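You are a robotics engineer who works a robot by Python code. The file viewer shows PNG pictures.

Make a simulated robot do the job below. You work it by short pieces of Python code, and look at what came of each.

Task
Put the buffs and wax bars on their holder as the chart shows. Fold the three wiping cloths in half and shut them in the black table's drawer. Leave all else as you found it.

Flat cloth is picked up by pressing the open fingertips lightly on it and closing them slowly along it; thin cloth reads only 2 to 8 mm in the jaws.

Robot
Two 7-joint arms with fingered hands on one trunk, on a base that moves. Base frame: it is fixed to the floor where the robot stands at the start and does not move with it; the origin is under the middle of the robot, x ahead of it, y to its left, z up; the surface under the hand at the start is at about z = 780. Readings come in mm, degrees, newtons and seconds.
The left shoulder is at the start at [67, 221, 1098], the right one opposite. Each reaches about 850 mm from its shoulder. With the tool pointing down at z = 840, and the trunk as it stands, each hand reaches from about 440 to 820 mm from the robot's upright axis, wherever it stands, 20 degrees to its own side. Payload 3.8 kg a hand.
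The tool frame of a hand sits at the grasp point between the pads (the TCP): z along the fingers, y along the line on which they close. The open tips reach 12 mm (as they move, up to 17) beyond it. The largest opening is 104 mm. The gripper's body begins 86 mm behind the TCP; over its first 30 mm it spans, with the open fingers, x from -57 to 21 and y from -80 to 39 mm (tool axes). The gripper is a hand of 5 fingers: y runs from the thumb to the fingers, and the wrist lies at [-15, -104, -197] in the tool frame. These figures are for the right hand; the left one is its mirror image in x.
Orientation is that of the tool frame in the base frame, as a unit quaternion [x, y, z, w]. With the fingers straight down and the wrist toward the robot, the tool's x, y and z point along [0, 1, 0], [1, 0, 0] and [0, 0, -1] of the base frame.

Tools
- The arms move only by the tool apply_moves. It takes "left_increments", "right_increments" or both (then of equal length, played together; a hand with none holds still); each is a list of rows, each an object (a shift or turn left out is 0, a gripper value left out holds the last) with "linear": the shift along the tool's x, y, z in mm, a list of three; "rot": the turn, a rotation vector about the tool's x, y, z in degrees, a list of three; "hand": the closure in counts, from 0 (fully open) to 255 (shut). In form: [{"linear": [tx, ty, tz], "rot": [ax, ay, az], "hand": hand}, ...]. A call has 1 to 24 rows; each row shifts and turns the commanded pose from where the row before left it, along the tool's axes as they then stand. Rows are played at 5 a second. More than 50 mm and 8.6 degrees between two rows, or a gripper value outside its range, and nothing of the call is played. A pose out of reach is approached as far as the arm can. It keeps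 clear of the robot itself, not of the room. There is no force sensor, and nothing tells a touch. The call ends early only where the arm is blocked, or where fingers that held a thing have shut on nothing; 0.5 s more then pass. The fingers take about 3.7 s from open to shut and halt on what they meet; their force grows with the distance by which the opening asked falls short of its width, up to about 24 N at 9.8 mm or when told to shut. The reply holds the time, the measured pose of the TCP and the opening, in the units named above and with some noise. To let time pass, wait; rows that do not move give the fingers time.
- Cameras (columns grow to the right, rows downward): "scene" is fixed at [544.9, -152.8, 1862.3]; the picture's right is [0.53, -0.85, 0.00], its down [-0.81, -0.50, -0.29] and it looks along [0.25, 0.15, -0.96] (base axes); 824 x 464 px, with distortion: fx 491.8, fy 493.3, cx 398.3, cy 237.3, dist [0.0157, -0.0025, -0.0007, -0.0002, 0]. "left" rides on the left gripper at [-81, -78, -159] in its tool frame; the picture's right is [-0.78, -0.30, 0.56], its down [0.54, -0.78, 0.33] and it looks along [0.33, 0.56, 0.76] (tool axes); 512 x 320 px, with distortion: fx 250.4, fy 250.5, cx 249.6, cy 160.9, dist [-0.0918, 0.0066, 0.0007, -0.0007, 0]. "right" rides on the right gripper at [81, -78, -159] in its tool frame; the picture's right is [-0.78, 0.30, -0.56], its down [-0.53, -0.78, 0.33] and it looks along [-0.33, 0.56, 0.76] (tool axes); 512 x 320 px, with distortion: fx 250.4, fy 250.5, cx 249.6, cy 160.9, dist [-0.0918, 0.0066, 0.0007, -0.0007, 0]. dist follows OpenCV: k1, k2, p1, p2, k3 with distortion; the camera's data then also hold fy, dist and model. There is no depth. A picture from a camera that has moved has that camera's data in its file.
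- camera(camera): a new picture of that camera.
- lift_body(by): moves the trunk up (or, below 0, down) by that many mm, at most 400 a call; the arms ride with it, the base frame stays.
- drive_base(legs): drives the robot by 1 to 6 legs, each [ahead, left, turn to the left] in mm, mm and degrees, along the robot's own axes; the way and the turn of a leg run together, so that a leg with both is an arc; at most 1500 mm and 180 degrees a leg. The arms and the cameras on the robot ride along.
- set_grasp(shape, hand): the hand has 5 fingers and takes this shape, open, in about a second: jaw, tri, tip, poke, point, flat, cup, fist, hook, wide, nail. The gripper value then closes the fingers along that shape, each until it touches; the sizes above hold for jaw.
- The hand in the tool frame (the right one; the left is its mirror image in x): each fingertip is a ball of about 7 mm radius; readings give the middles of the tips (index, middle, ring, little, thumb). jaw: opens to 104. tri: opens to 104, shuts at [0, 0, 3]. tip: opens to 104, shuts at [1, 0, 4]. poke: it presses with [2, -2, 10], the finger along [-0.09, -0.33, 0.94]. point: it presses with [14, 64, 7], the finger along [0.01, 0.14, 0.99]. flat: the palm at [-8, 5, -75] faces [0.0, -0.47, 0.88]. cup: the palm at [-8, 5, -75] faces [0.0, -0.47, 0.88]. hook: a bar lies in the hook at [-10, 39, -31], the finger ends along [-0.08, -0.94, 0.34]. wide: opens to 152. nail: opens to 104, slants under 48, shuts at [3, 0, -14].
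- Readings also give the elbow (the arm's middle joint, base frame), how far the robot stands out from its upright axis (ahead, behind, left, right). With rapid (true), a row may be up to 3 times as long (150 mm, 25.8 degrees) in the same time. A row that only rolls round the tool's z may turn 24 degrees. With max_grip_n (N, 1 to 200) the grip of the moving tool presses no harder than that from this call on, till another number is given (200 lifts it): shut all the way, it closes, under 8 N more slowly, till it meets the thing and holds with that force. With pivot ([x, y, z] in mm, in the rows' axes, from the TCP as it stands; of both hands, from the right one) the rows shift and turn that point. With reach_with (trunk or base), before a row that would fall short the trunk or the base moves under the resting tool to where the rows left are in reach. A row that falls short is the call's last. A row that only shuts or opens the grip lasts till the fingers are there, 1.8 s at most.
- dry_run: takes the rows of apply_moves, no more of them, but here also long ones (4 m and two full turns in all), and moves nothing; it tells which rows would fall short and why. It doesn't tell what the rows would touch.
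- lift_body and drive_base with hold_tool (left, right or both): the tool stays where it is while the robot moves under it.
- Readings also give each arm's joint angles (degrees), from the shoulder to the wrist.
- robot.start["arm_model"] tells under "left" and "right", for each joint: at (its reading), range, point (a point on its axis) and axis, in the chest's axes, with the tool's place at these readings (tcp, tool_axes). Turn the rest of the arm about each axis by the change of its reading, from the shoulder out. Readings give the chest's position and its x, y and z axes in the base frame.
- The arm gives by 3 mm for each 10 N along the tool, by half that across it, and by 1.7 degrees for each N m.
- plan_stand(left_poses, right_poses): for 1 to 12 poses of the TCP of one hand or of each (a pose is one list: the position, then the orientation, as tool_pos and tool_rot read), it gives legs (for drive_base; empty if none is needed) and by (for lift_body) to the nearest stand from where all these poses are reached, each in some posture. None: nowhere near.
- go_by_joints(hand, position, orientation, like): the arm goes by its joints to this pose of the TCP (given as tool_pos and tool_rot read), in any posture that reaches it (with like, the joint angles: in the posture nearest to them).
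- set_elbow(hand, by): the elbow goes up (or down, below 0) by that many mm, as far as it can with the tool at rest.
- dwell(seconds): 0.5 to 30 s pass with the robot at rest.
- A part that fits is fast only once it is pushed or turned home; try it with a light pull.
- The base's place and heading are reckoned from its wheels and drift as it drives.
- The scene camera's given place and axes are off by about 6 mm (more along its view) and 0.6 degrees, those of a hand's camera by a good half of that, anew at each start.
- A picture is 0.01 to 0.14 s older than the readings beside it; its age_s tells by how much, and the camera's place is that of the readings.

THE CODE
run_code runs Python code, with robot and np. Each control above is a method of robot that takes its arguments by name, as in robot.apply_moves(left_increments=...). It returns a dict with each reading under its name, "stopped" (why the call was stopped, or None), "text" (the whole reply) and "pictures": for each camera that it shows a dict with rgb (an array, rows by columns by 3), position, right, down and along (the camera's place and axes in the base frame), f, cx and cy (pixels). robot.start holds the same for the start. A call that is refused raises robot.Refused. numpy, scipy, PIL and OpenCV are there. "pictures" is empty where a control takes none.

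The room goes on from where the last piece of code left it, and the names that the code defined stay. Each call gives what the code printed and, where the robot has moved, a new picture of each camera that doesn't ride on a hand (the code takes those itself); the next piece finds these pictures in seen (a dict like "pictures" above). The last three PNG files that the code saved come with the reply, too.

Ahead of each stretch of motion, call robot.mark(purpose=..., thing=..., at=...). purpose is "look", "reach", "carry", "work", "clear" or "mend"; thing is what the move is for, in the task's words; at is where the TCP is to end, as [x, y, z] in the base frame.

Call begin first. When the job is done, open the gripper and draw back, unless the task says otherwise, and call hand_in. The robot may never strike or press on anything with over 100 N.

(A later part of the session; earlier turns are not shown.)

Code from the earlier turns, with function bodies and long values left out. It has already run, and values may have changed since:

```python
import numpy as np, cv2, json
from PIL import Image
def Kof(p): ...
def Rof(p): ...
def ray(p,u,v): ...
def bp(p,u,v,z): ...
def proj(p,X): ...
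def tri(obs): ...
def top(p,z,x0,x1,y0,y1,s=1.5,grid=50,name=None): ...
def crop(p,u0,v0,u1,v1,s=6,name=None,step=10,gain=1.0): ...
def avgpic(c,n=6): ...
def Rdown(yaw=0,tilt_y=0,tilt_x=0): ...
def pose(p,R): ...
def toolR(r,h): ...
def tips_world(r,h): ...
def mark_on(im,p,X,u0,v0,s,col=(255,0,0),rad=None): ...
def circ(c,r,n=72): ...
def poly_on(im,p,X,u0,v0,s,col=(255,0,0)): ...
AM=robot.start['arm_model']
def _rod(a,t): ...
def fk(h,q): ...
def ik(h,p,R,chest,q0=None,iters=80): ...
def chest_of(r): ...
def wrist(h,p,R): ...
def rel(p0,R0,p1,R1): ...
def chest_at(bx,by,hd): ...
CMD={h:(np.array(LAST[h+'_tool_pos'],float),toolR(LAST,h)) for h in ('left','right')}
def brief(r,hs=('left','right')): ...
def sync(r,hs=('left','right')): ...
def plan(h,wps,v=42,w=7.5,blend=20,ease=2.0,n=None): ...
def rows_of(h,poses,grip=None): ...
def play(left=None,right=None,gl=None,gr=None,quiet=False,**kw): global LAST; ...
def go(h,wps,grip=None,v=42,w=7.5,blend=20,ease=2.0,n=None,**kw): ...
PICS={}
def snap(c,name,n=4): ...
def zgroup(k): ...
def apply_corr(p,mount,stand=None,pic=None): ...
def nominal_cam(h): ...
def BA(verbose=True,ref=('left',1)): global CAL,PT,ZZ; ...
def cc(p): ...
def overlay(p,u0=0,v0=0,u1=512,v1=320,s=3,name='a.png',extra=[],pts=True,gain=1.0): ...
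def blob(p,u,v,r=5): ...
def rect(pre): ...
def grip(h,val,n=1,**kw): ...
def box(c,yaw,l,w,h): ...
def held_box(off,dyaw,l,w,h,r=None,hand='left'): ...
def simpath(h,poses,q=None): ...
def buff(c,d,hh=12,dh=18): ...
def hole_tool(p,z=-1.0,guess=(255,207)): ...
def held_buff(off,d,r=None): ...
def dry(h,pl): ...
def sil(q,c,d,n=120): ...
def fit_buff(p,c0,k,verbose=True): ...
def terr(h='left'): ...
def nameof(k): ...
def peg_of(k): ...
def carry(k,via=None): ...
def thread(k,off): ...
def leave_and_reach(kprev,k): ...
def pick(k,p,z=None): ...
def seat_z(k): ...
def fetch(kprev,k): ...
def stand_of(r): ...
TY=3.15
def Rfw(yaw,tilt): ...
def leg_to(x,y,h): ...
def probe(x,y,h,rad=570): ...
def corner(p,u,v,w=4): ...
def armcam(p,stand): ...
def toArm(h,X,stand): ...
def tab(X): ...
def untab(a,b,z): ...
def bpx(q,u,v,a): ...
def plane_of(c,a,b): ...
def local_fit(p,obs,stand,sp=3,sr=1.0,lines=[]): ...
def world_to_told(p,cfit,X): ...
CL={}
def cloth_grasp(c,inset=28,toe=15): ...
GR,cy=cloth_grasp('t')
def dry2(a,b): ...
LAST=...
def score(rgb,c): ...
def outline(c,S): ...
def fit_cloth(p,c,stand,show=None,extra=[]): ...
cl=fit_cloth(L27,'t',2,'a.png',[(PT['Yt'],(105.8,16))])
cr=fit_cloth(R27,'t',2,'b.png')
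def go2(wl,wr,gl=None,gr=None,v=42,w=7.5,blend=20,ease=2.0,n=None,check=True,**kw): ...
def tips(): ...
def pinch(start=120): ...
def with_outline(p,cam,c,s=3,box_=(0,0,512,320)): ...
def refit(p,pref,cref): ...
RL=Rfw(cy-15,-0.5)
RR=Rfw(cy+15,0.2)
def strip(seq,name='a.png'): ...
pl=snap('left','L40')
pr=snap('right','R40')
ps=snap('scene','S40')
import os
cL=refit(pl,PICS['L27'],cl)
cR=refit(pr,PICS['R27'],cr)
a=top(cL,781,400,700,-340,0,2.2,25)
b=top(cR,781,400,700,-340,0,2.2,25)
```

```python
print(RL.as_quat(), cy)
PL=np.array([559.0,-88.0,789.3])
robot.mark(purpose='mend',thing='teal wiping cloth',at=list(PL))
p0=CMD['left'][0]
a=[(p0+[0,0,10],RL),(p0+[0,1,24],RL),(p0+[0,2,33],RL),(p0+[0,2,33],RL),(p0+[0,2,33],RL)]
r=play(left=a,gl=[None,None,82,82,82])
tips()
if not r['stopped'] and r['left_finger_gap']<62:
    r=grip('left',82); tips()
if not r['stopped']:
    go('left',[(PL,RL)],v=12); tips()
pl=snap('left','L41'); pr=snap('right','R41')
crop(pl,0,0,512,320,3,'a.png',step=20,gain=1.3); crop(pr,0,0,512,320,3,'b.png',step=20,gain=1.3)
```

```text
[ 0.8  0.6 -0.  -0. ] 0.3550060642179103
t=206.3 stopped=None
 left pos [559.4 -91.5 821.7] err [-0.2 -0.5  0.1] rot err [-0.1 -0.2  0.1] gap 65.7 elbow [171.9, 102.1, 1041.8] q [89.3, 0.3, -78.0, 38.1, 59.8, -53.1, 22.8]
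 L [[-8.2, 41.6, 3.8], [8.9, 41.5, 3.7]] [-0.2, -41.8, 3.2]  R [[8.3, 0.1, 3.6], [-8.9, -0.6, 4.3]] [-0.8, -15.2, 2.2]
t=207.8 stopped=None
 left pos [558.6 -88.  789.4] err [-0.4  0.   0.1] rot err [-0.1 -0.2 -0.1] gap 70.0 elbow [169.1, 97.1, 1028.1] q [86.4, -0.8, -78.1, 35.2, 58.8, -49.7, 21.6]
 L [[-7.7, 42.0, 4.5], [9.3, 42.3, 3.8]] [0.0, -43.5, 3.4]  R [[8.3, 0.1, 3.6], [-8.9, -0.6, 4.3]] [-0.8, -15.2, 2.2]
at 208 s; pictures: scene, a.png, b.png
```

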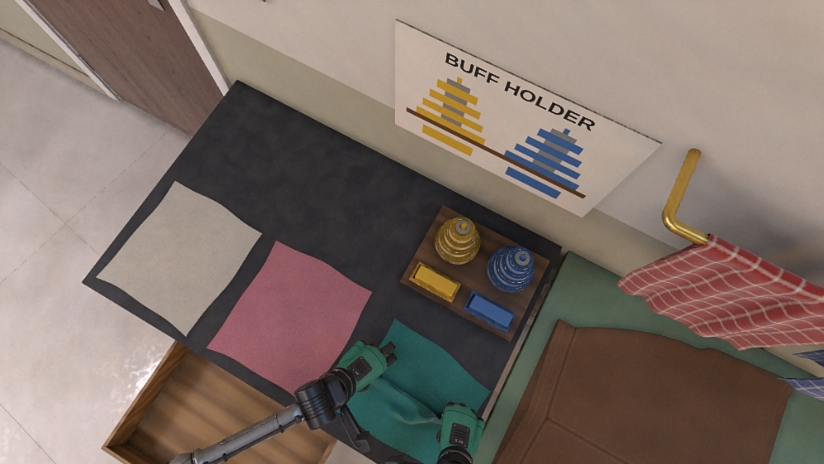

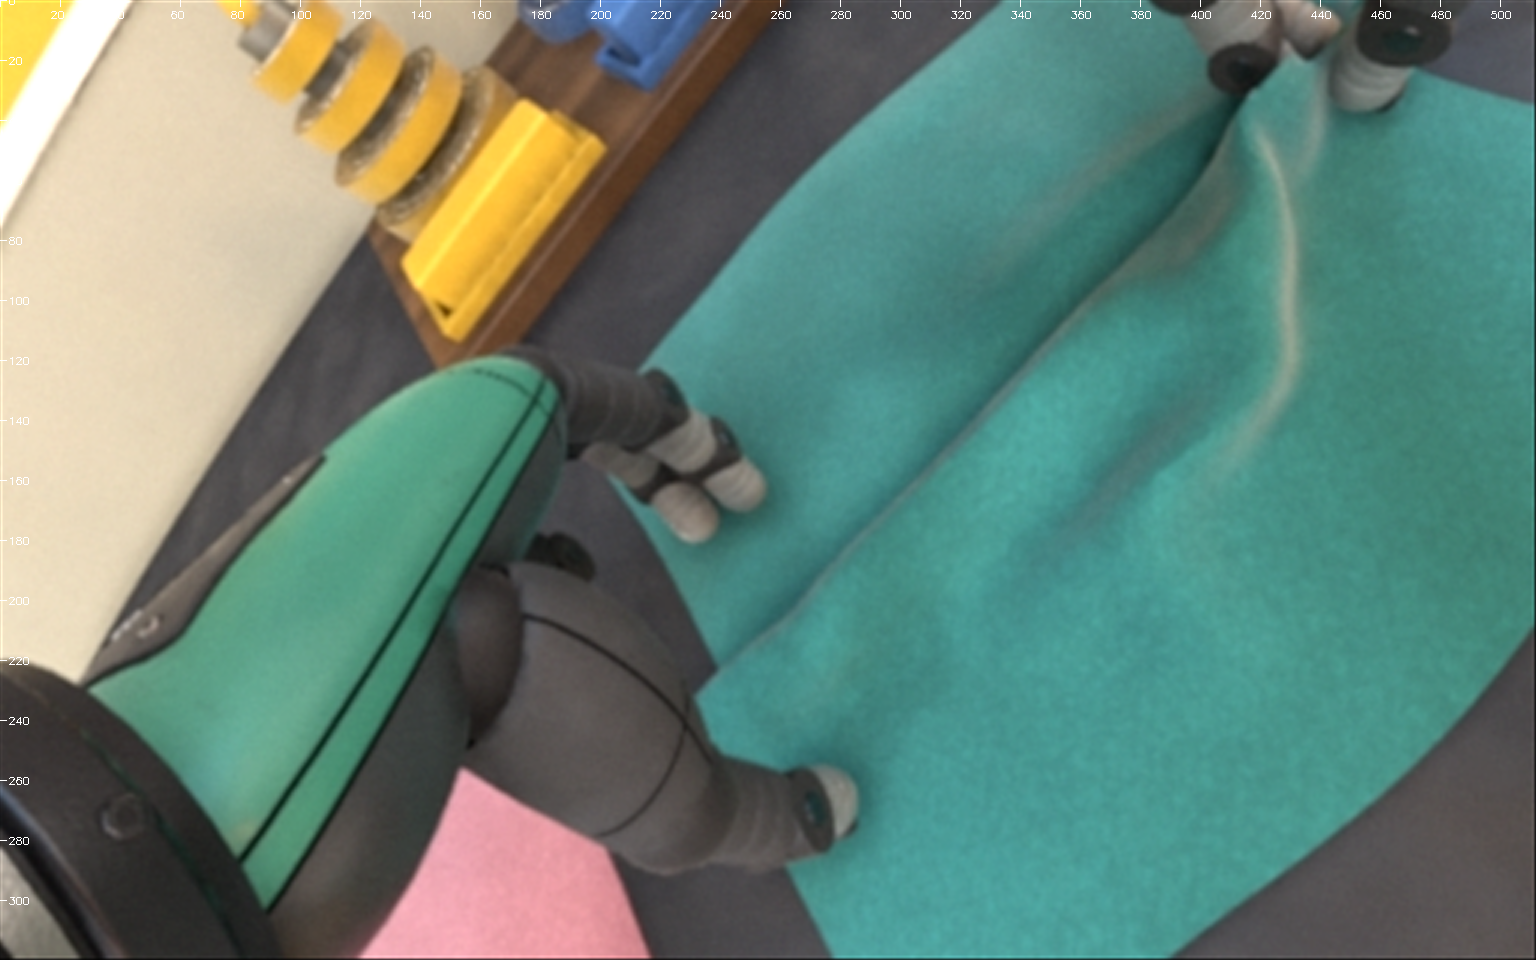

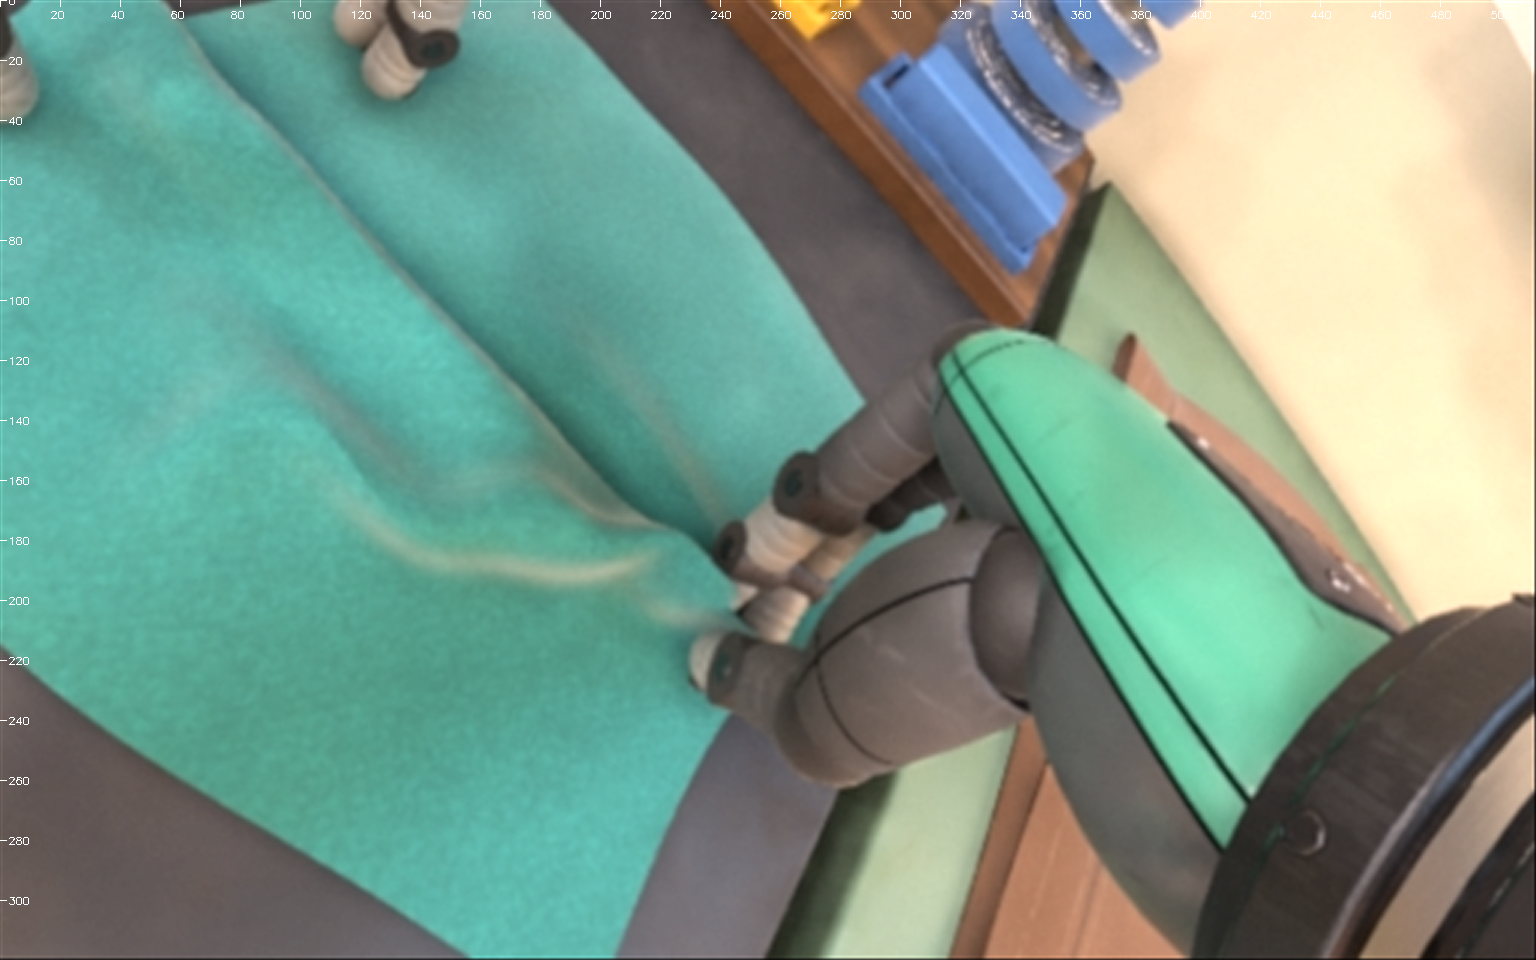

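```python
PL=np.array([559.0,-88.0,788.1])
r=play(left=[(PL,RL)]*2); tips()
r=grip('left',255); tips()
if not r['stopped'] and r['left_finger_gap']>9:
    r=grip('left',255); tips()
pl=snap('left','L42'); pr=snap('right','R42')
crop(pl,0,0,512,320,3,'a.png',step=20,gain=1.3); crop(pr,0,0,512,320,3,'b.png',step=20,gain=1.3)
```

```text
t=208.3 stopped=None
 left pos [558.7 -87.9 788.5] err [-0.3  0.1  0.4] rot err [-0.1 -0.2  0.1] gap 70.0 elbow [169.1, 95.9, 1028.0] q [86.4, -1.0, -78.0, 34.8, 58.8, -49.6, 21.4]
 L [[-7.7, 42.0, 4.5], [9.3, 42.3, 3.8]] [0.0, -43.5, 3.4]  R [[8.3, 0.1, 3.6], [-8.9, -0.6, 4.3]] [-0.8, -15.2, 2.2]
t=212.0 stopped=None
 left pos [559.  -88.1 789.4] err [ 0.  -0.1  1.3] rot err [-0.1 -0.2 -0.1] gap 0.0 elbow [168.8, 95.0, 1027.9] q [86.4, -1.0, -78.0, 34.7, 58.9, -49.6, 21.4]
 L [[-9.0, 3.1, 3.6], [9.5, -0.4, 4.0]] [-0.5, -9.0, 3.7]  R [[8.3, 0.1, 3.6], [-8.9, -0.6, 4.3]] [-0.8, -15.2, 2.2]
at 212 s; pictures: scene, a.png, b.png
```

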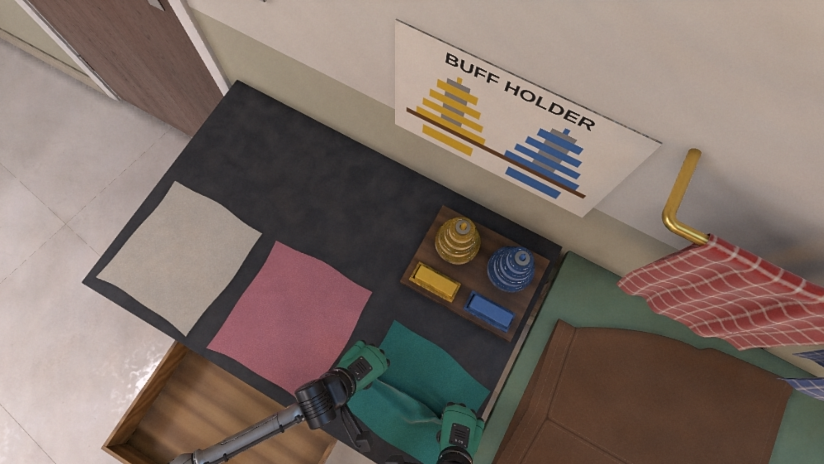

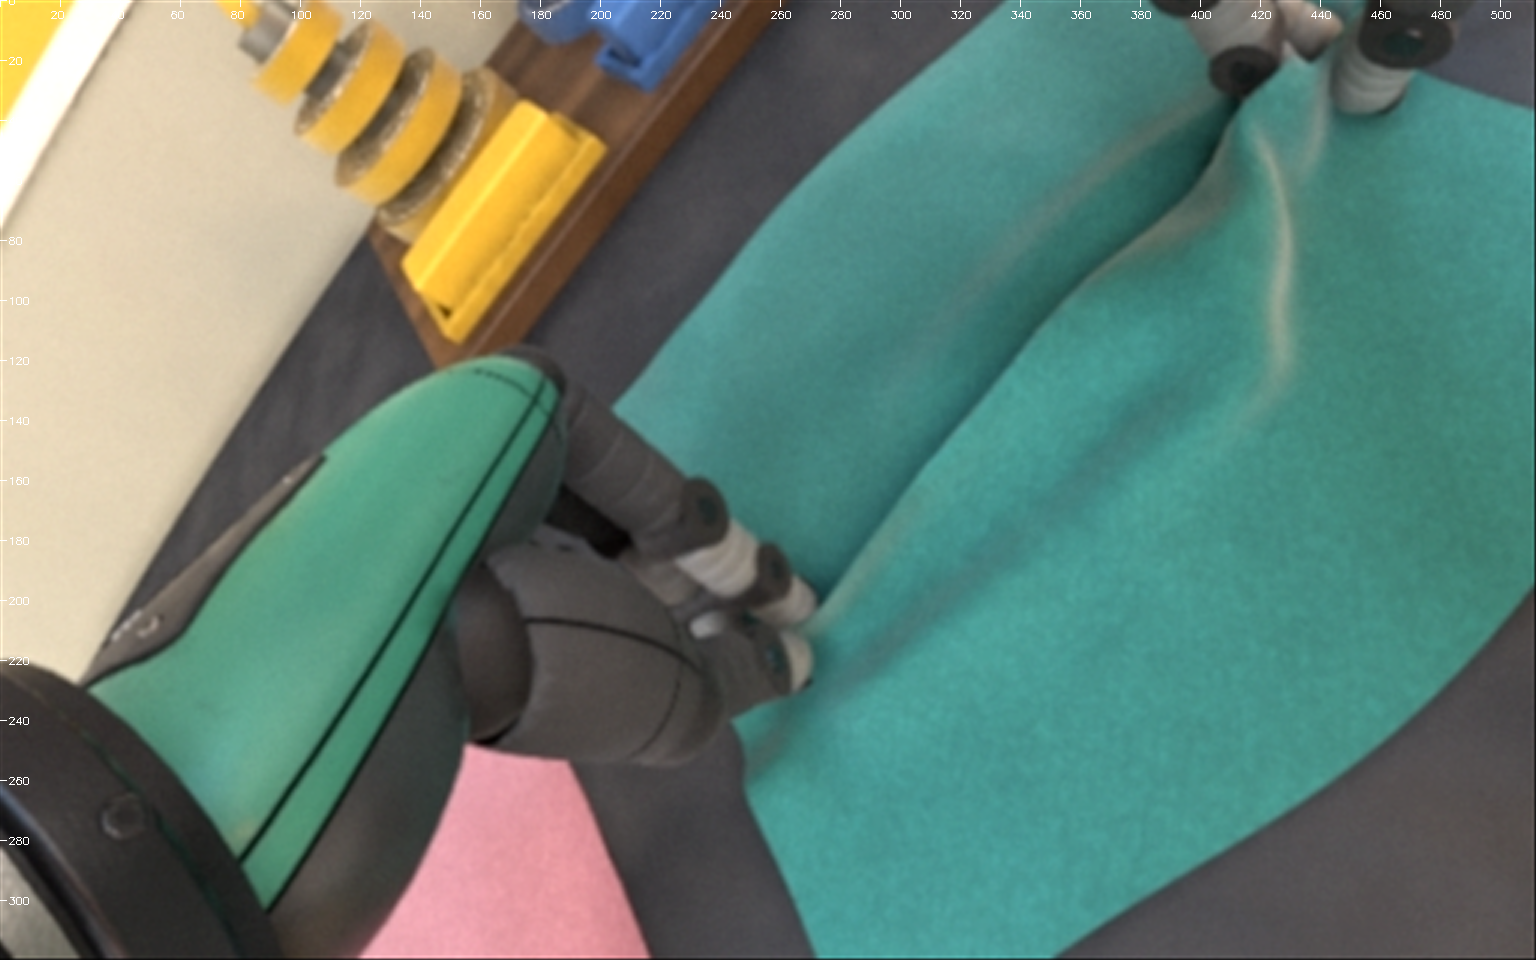

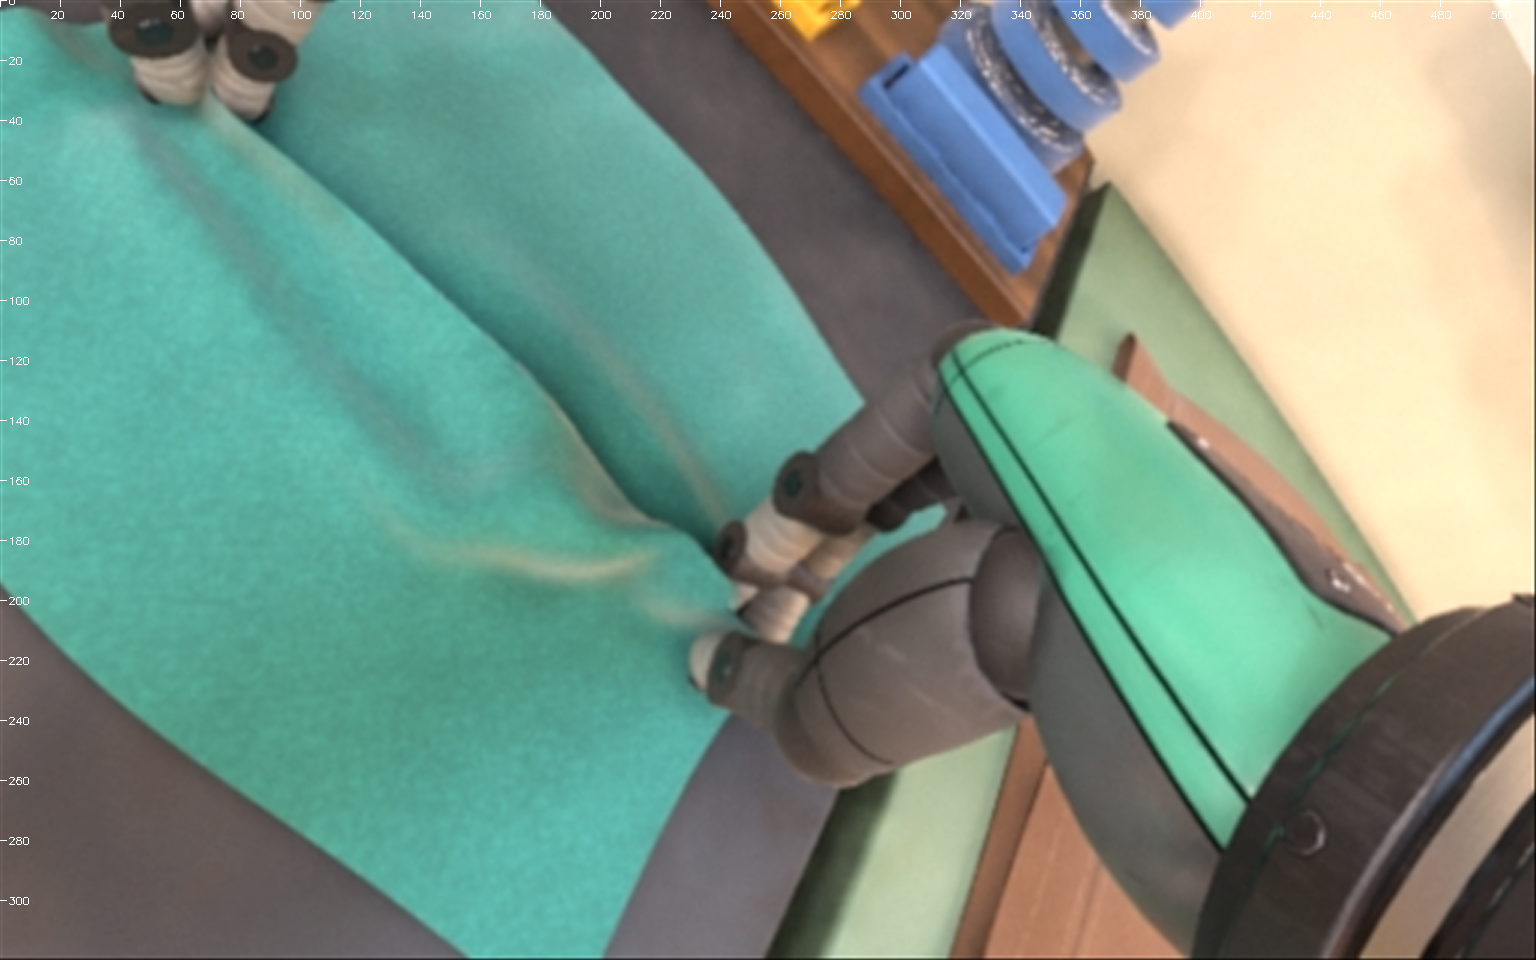

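```python
pL0=CMD['left'][0].copy(); pR0=CMD['right'][0].copy()
robot.mark(purpose='work',thing='teal wiping cloth (fold in half)',at=list(pL0+[0,0,135]))
r=go2([(pL0+[0,0,40],RL)],[(pR0+[0,0,39],RR)],v=10); tips()
pl=snap('left','L43'); pr=snap('right','R43')
crop(pl,0,0,512,320,3,'a.png',step=20,gain=1.3); crop(pr,0,0,512,320,3,'b.png',step=20,gain=1.3)
```

```text
t=214.1 stopped=None
 left pos [559.  -88.5 828.3] err [ 0.  -0.5  0.2] rot err [-0.1 -0.2  0.1] gap 0.0 elbow [173.0, 107.9, 1046.9] q [90.5, 1.5, -79.9, 39.6, 61.8, -53.3, 23.5]
 right pos [ 557.6 -273.5  833. ] err [ 0.4 -0.3  0.3] rot err [-0.1 -0.3 -0.1] gap 0.0 elbow [157.9, -427.9, 959.9] q [65.9, 26.1, -36.3, 68.2, 39.7, -69.0, 9.2]
 L [[-9.8, 2.4, 4.2], [9.2, -1.6, 4.4]] [-1.8, -9.0, 3.9]  R [[8.3, 0.1, 3.6], [-8.9, -0.6, 4.3]] [-0.8, -15.2, 2.2]
at 214 s; pictures: scene, a.png, b.png
```

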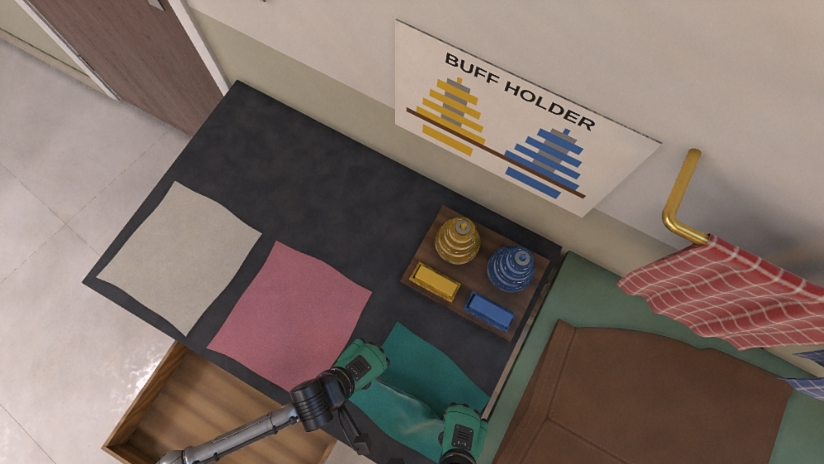

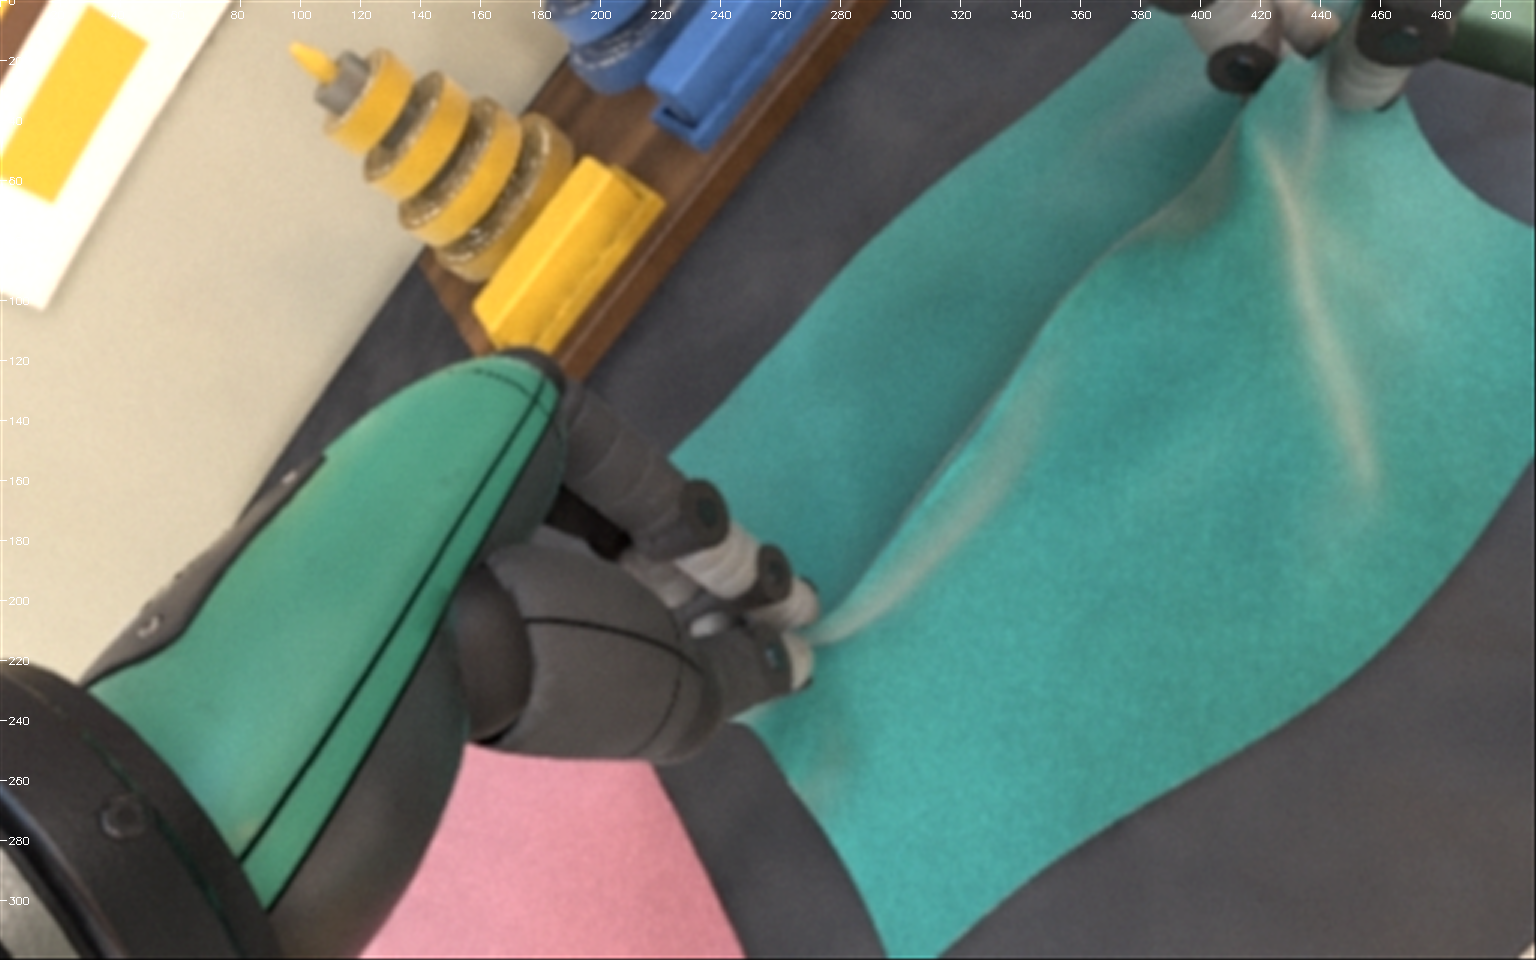

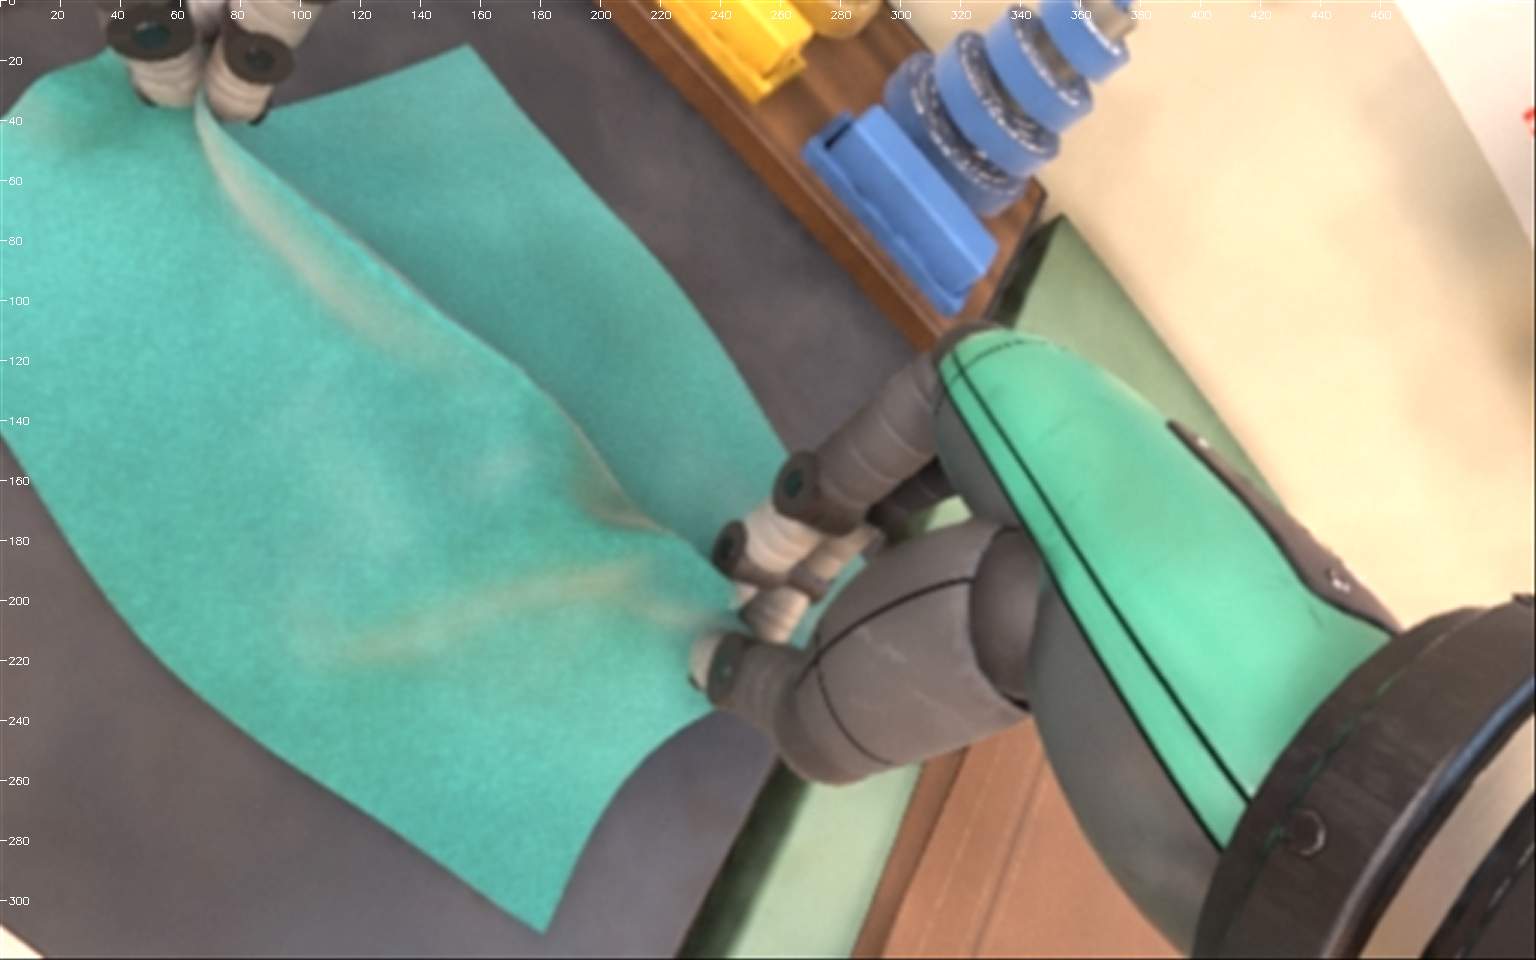

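```python
r=go2([(pL0+[-15,2,140],RL)],[(pR0+[-13,0,139],RR)],v=18); tips()
pl=snap('left','L44'); pr=snap('right','R44')
crop(pl,0,0,512,320,3,'a.png',step=20,gain=1.3); crop(pr,0,0,512,320,3,'b.png',step=20,gain=1.3)
```

```text
t=216.2 stopped=None
 left pos [544.2 -85.7 927.9] err [ 0.2  0.3 -0.2] rot err [-0.2 -0.1 -0.1] gap 0.0 elbow [176.0, 138.1, 1088.0] q [98.3, 7.1, -77.3, 51.3, 64.1, -64.3, 27.0]
 right pos [ 544.6 -273.1  932.5] err [ 0.4  0.1 -0.2] rot err [ 0.3  0.1 -0.1] gap 0.0 elbow [171.0, -433.1, 991.9] q [73.1, 27.2, -33.7, 73.8, 42.2, -81.5, 10.8]
 L [[-9.8, 2.4, 4.2], [9.2, -1.6, 4.4]] [-1.8, -9.0, 3.9]  R [[8.3, 0.1, 3.6], [-8.9, -0.6, 4.3]] [-0.8, -15.2, 2.2]
at 216 s; pictures: scene, a.png, b.png
```

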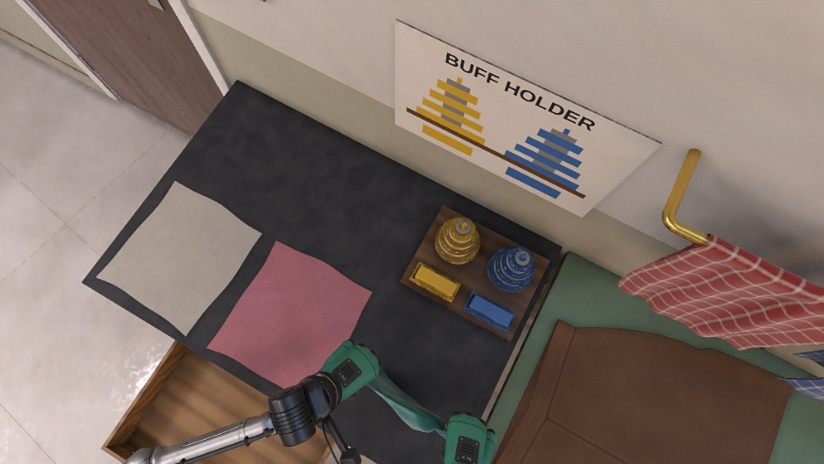

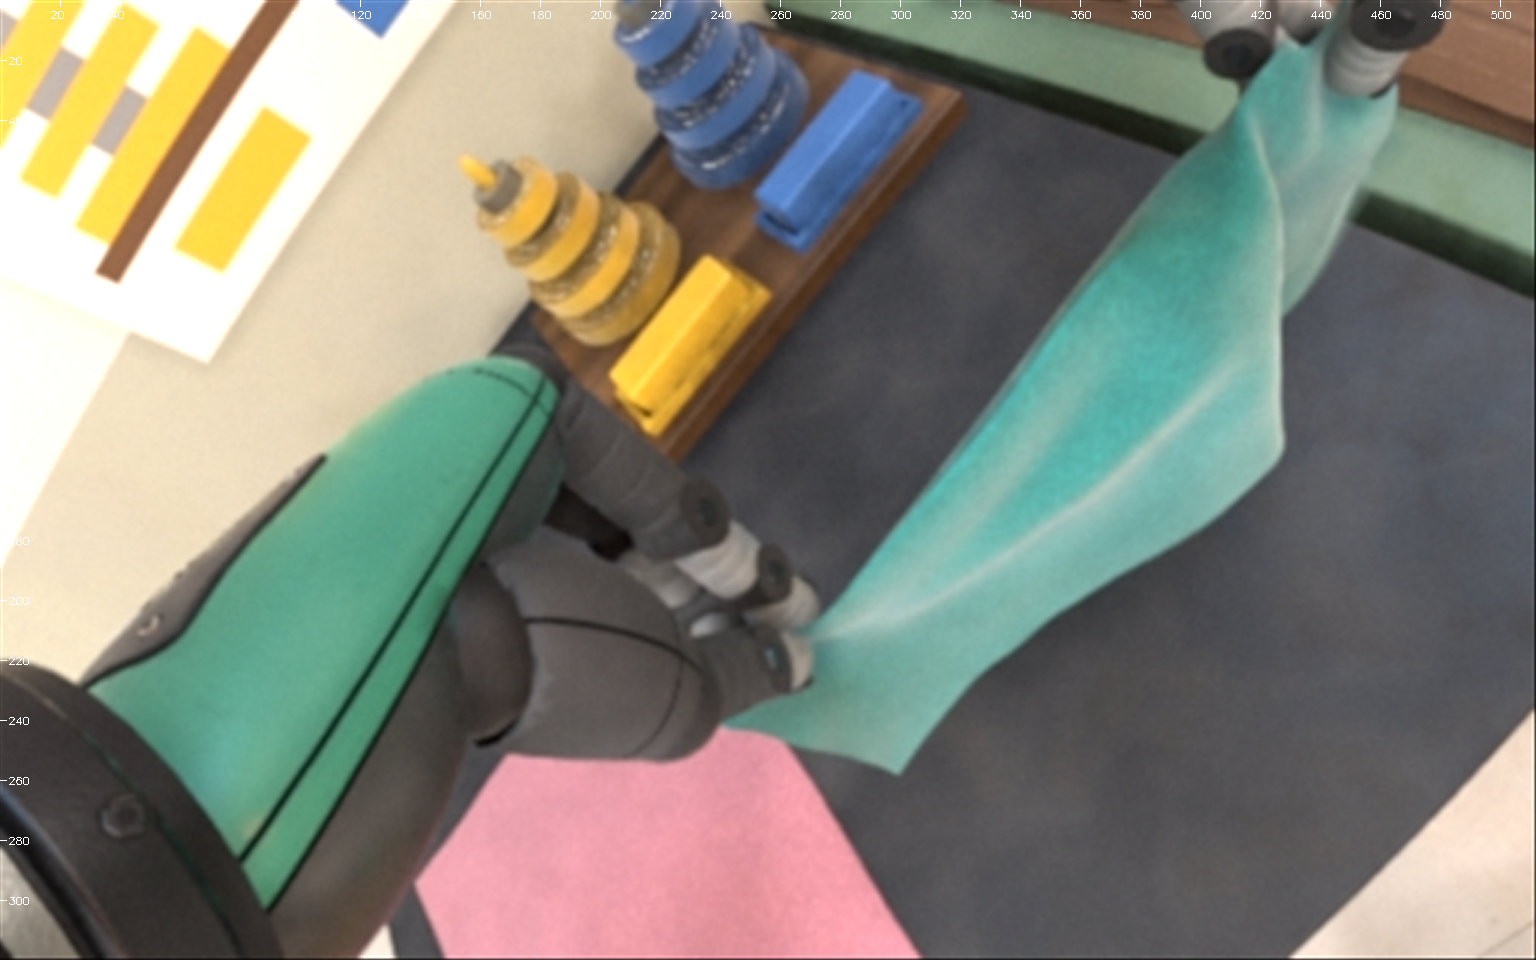

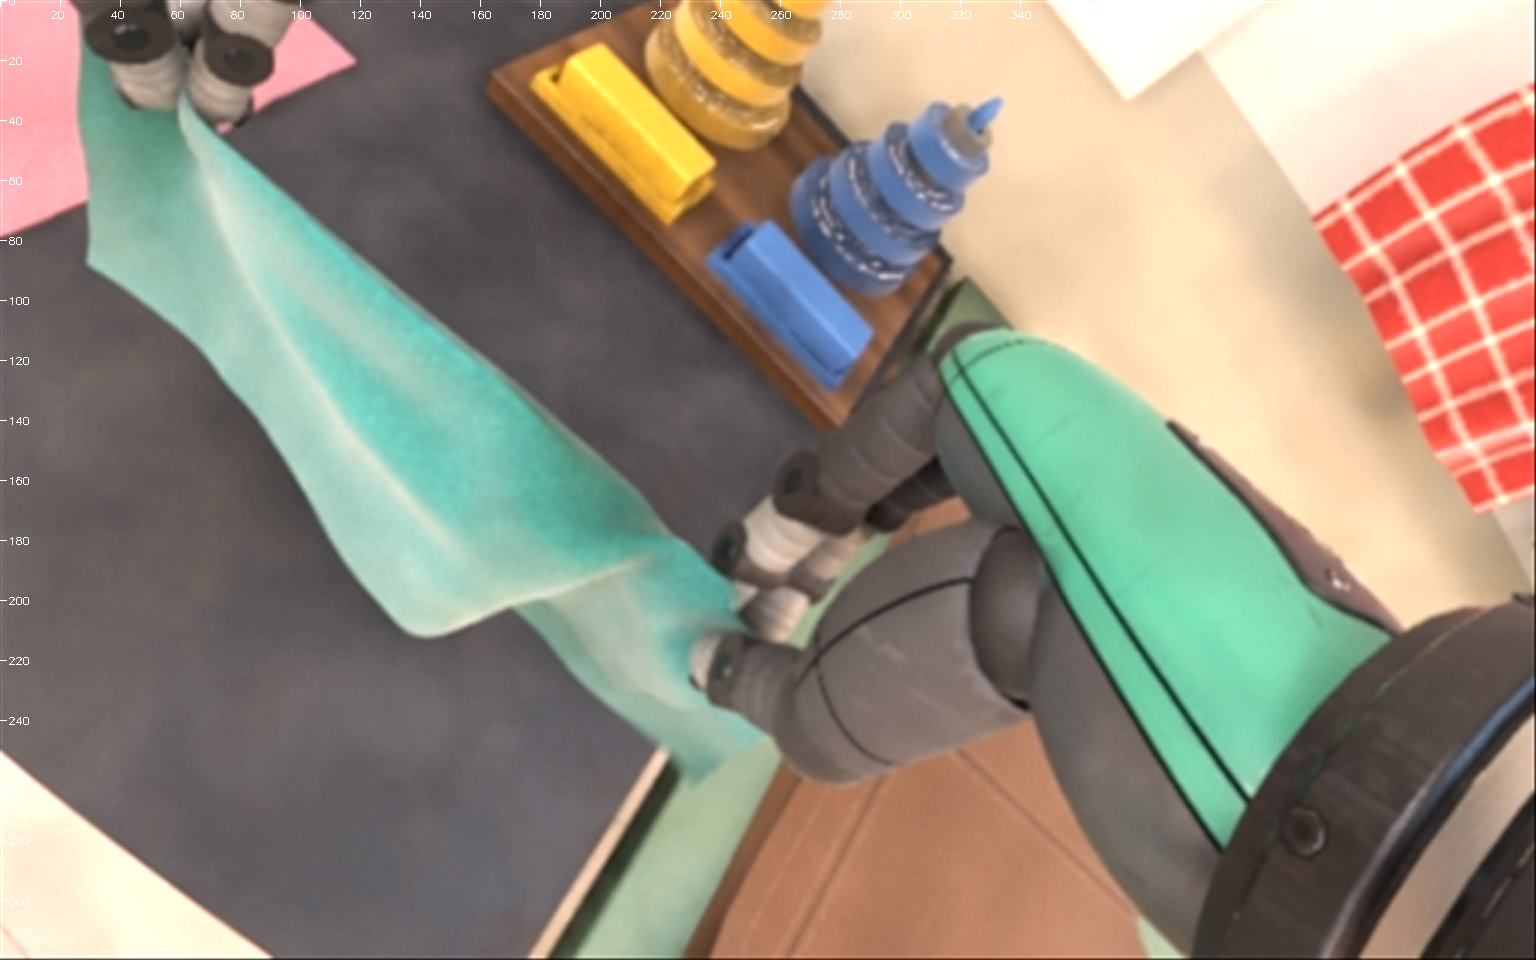

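```python
cL=refit(pl,PICS['L27'],cl); cR=refit(pr,PICS['R27'],cr)
print('NL',tri([(cL,299.5,257.5),(cR,29,88)]))
print('flute',tri([(cL,427,151),(cR,141,212)]))
print('NR',tri([(cL,428,105),(cR,231,261.5)]), [np.round(bp(cR,231,261.5,z)) for z in (790,800,810,820)])
c3L=refit(PICS['L43'],PICS['L27'],cl); c3R=refit(PICS['R43'],PICS['R27'],cr)
a=top(c3L,781,400,700,-340,0,2.2,25); b=top(c3R,781,400,700,-340,0,2.2,25)
Image.fromarray(np.hstack([a,b])).save('t.png')
ps=snap('scene','S44'); crop(ps,320,330,510,464,7,'s.png',gain=1.6)
```

```text
NL (array([522.7, -58.5, 825.9]), [1.756093682703703, 1.7560936827036473])
flute (array([ 512.4, -220.1,  830.9]), [0.10264736274178184, 0.1026473627419889])
NR (array([ 1252.8, -1173.2, -1146. ]), [18.152692455413565, 18.15269245541344]) [array([ 553., -344.,  790.]), array([ 549., -340.,  800.]), array([ 546., -336.,  810.]), array([ 542., -331.,  820.])]
at 219 s; pictures: t.png, s.png
```

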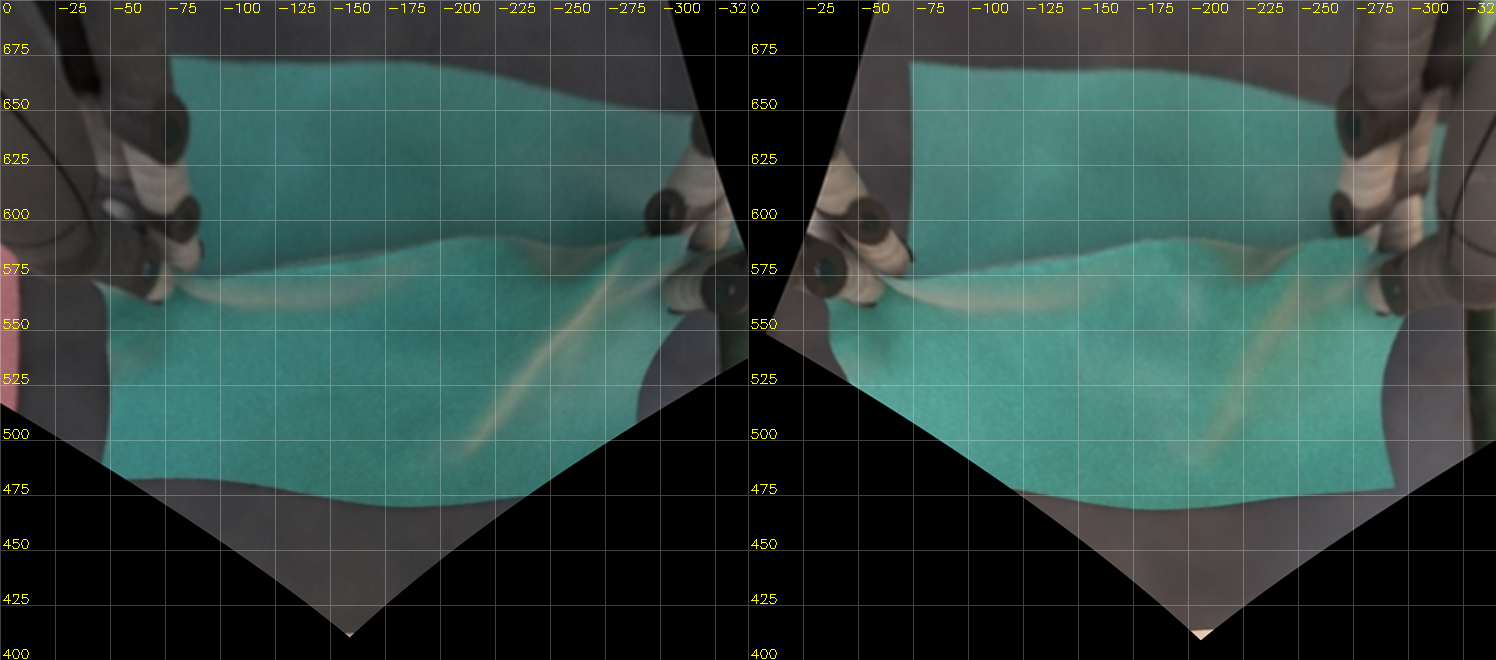

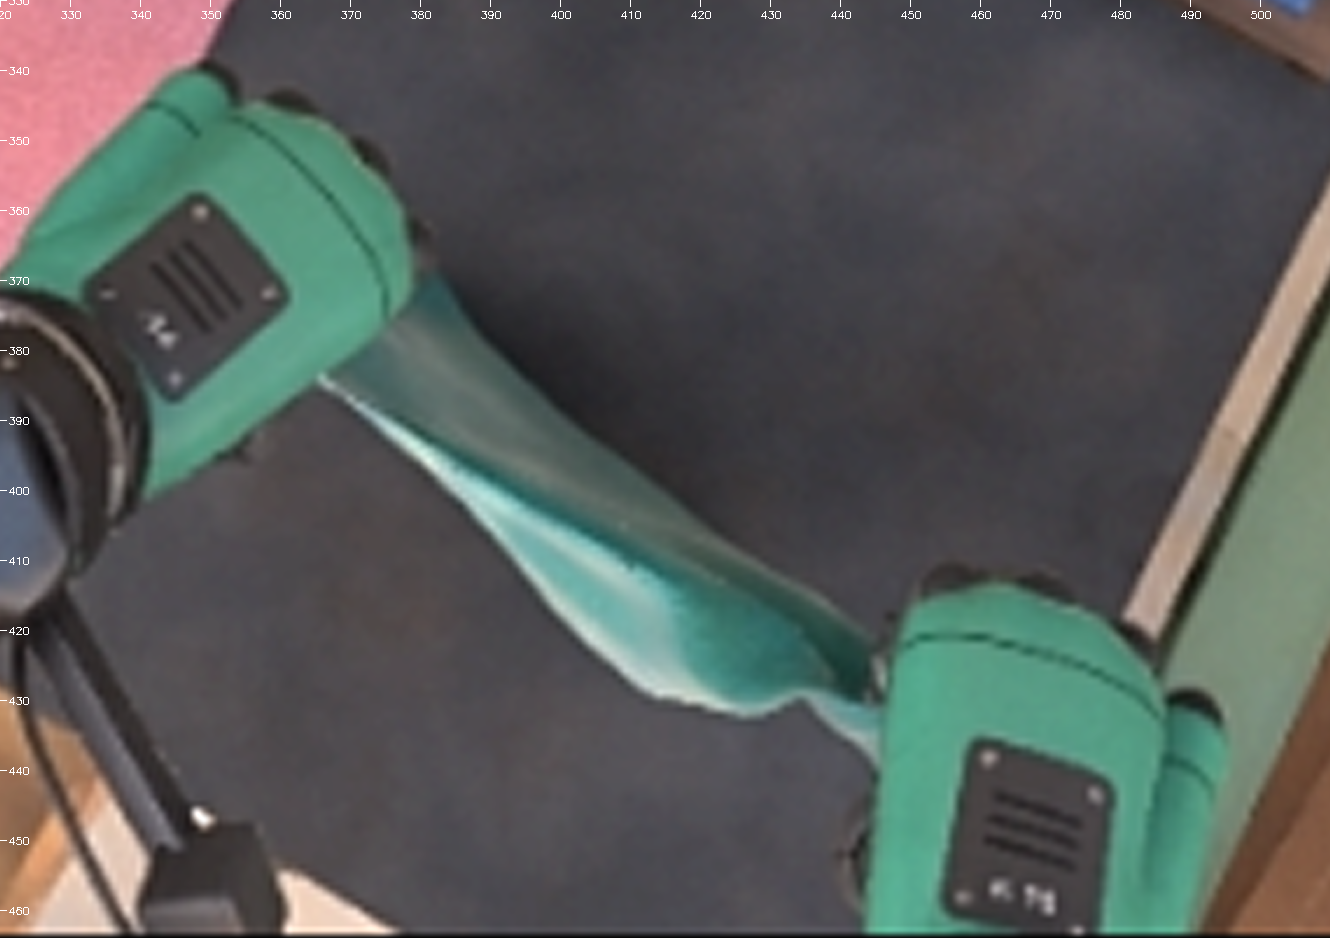

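```python
print(AM['left']['range'],AM['right']['range'])
def lay_poses(z_floor,hang,a0=-30,a1=-165,half=95,toe=15,tilt=10,dz=(0,4)):
    out={}
    for h,sg,d in (('left',1,dz[0]),('right',-1,dz[1])):
        R0=Rfw(TY-sg*toe,0); R1=Rfw(TY-sg*toe,tilt)
        out[h]=[(untab(a0,sg*half,z_floor+hang+90+d),R0),(untab(a0,sg*half,z_floor+hang+d),R0),(untab(a1,sg*half,z_floor+15+d),R1)]
    return out
W=lay_poses(667,125)
for B in [(-150,170,3.15),(-150,120,3.15),(-175,140,3.15),(-200,140,3.15)]:
    print(B); chs=chest_at(*B)
    for h in ('left','right'):
        q=LAST[h+'_joint angles']
        P4=CL['p']; g,yaw=cloth_grasp('p')
        for p,R in W[h]+[(g[h][0]+[0,0,9],g[h][1])]:
            q,e,el=ik(h,p,R,chs,q); print('  ',h,np.round(p),round(e,1),np.round(q),np.round(el))
r=robot.dry_run(left_increments=rows_of('left',[(CMD['left'][0]+[-20,0,22],RL)]),right_increments=rows_of('right',[(CMD['right'][0]+[-20,0,22],RR)])); print(r['text'])
```

```text
[[-66.0, 170.0], [-23.0, 147.0], [-147.0, 147.0], [2.0, 144.0], [-164.0, 164.0], [-115.0, 115.0], [-172.0, 172.0]] [[-66.0, 170.0], [-23.0, 147.0], [-147.0, 147.0], [2.0, 144.0], [-164.0, 164.0], [-115.0, 115.0], [-172.0, 172.0]]
(-150, 170, 3.15)
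   left [360. 205. 882.] 0.3 [ 91.  35. -83. 114.  50. -78.  66.] [ 152.  552. 1057.]
   left [360. 205. 792.] 0.2 [ 84.  34. -90. 111.  38. -71.  70.] [ 145.  548. 1019.]
   left [226. 198. 682.] 0.0 [  65.   37. -106.  125.   -4.  -77.   93.] [ 96. 559. 944.]
   left [545. 217. 790.] 0.0 [ 90.  14. -90.  61.  56. -51.  44.] [ 188.  455. 1038.]
   right [371.  15. 886.] 0.0 [ 43.  47. -26. 124.  45. -87.  29.] [  73. -243.  934.]
   right [371.  15. 796.] 0.0 [ 32.  48. -29. 120.  37. -74.  28.] [  40. -246.  913.]
   right [236.   8. 686.] 0.2 [-14.  58. -23. 134.  -1. -45.  51.] [-101. -290.  938.]
   right [560.  22. 790.] 0.0 [ 62.  27. -39.  69.  42. -63.   6.] [ 159. -147.  944.]
(-150, 120, 3.15)
   left [360. 205. 882.] 0.0 [ 90.  44. -82. 118.  51. -75.  61.] [ 123.  540. 1058.]
   left [360. 205. 792.] 0.2 [ 82.  43. -88. 115.  39. -67.  65.] [ 117.  536. 1022.]
   left [226. 198. 682.] 0.0 [  61.   48. -103.  129.   -7.  -70.   89.] [ 56. 553. 954.]
   left [545. 217. 790.] 0.0 [ 89.  22. -89.  65.  57. -50.  41.] [ 177.  441. 1037.]
   right [371.  15. 886.] 0.1 [ 48.  40. -33. 122.  39. -91.  33.] [ 101. -260.  924.]
   right [371.  15. 796.] 0.2 [ 38.  41. -37. 119.  31. -78.  33.] [  65. -267.  901.]
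   right [236.   8. 686.] 0.0 [  0.  54. -39. 134.  -7. -53.  54.] [ -70. -320.  909.]
   right [560.  22. 790.] 0.0 [ 64.  22. -43.  68.  39. -63.  11.] [ 170. -172.  946.]
(-175, 140, 3.15)
   left [360. 205. 882.] 0.0 [ 91.  38. -82. 111.  51. -75.  60.] [ 117.  537. 1057.]
   left [360. 205. 792.] 0.2 [ 83.  37. -88. 108.  41. -67.  64.] [ 111.  533. 1021.]
   left [226. 198. 682.] 0.0 [  64.   43. -102.  124.   -3.  -70.   89.] [ 53. 554. 951.]
   left [545. 217. 790.] 0.1 [ 89.  13. -89.  52.  60. -49.  35.] [ 163.  420. 1037.]
   right [371.  15. 886.] 0.0 [ 49.  40. -31. 118.  42. -89.  29.] [  77. -244.  929.]
   right [371.  15. 796.] 0.2 [ 39.  41. -35. 114.  34. -76.  28.] [  45. -248.  905.]
   right [236.   8. 686.] 0.0 [ -0.  54. -33. 131.  -0. -50.  49.] [ -95. -302.  911.]
   right [560.  22. 790.] 0.0 [ 68.  20. -42.  58.  41. -60.   5.] [ 156. -142.  959.]
(-200, 140, 3.15)
   left [360. 205. 882.] 0.0 [ 91.  36. -82. 105.  52. -73.  57.] [  99.  527. 1058.]
   left [360. 205. 792.] 0.2 [ 84.  35. -87. 102.  43. -65.  61.] [  93.  523. 1021.]
   left [226. 198. 682.] 0.0 [  65.   42. -100.  121.   -1.  -67.   87.] [ 33. 550. 953.]
   left [545. 217. 790.] 0.1 [ 89.   6. -86.  37.  65. -46.  25.] [ 143.  381. 1037.]
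   right [371.  15. 886.] 0.2 [ 52.  38. -32. 112.  41. -87.  26.] [  65. -234.  932.]
   right [371.  15. 796.] 0.2 [ 43.  39. -35. 109.  35. -75.  26.] [  34. -237.  906.]
   right [236.   8. 686.] 0.0 [  5.  52. -34. 127.   4. -50.  46.] [-106. -294.  902.]
   right [560.  22. 790.] 0.1 [ 73.  15. -42.  45.  43. -57.  -0.] [ 147. -117.  980.]
every row is in reach
left fingertips at the last pose, as now bent (base frame): [[523.0, -96.0, 947.0], [525.0, -77.0, 947.0], [526.0, -61.0, 1017.0], [528.0, -49.0, 1022.0], [514.0, -86.0, 947.0]]
right fingertips at the last pose, as now bent (base frame): [[522.0, -266.0, 952.0], [527.0, -282.0, 951.0], [527.0, -299.0, 1020.0], [529.0, -310.0, 1026.0], [510.0, -277.0, 953.0]]
at 221 s; pictures: scene
```

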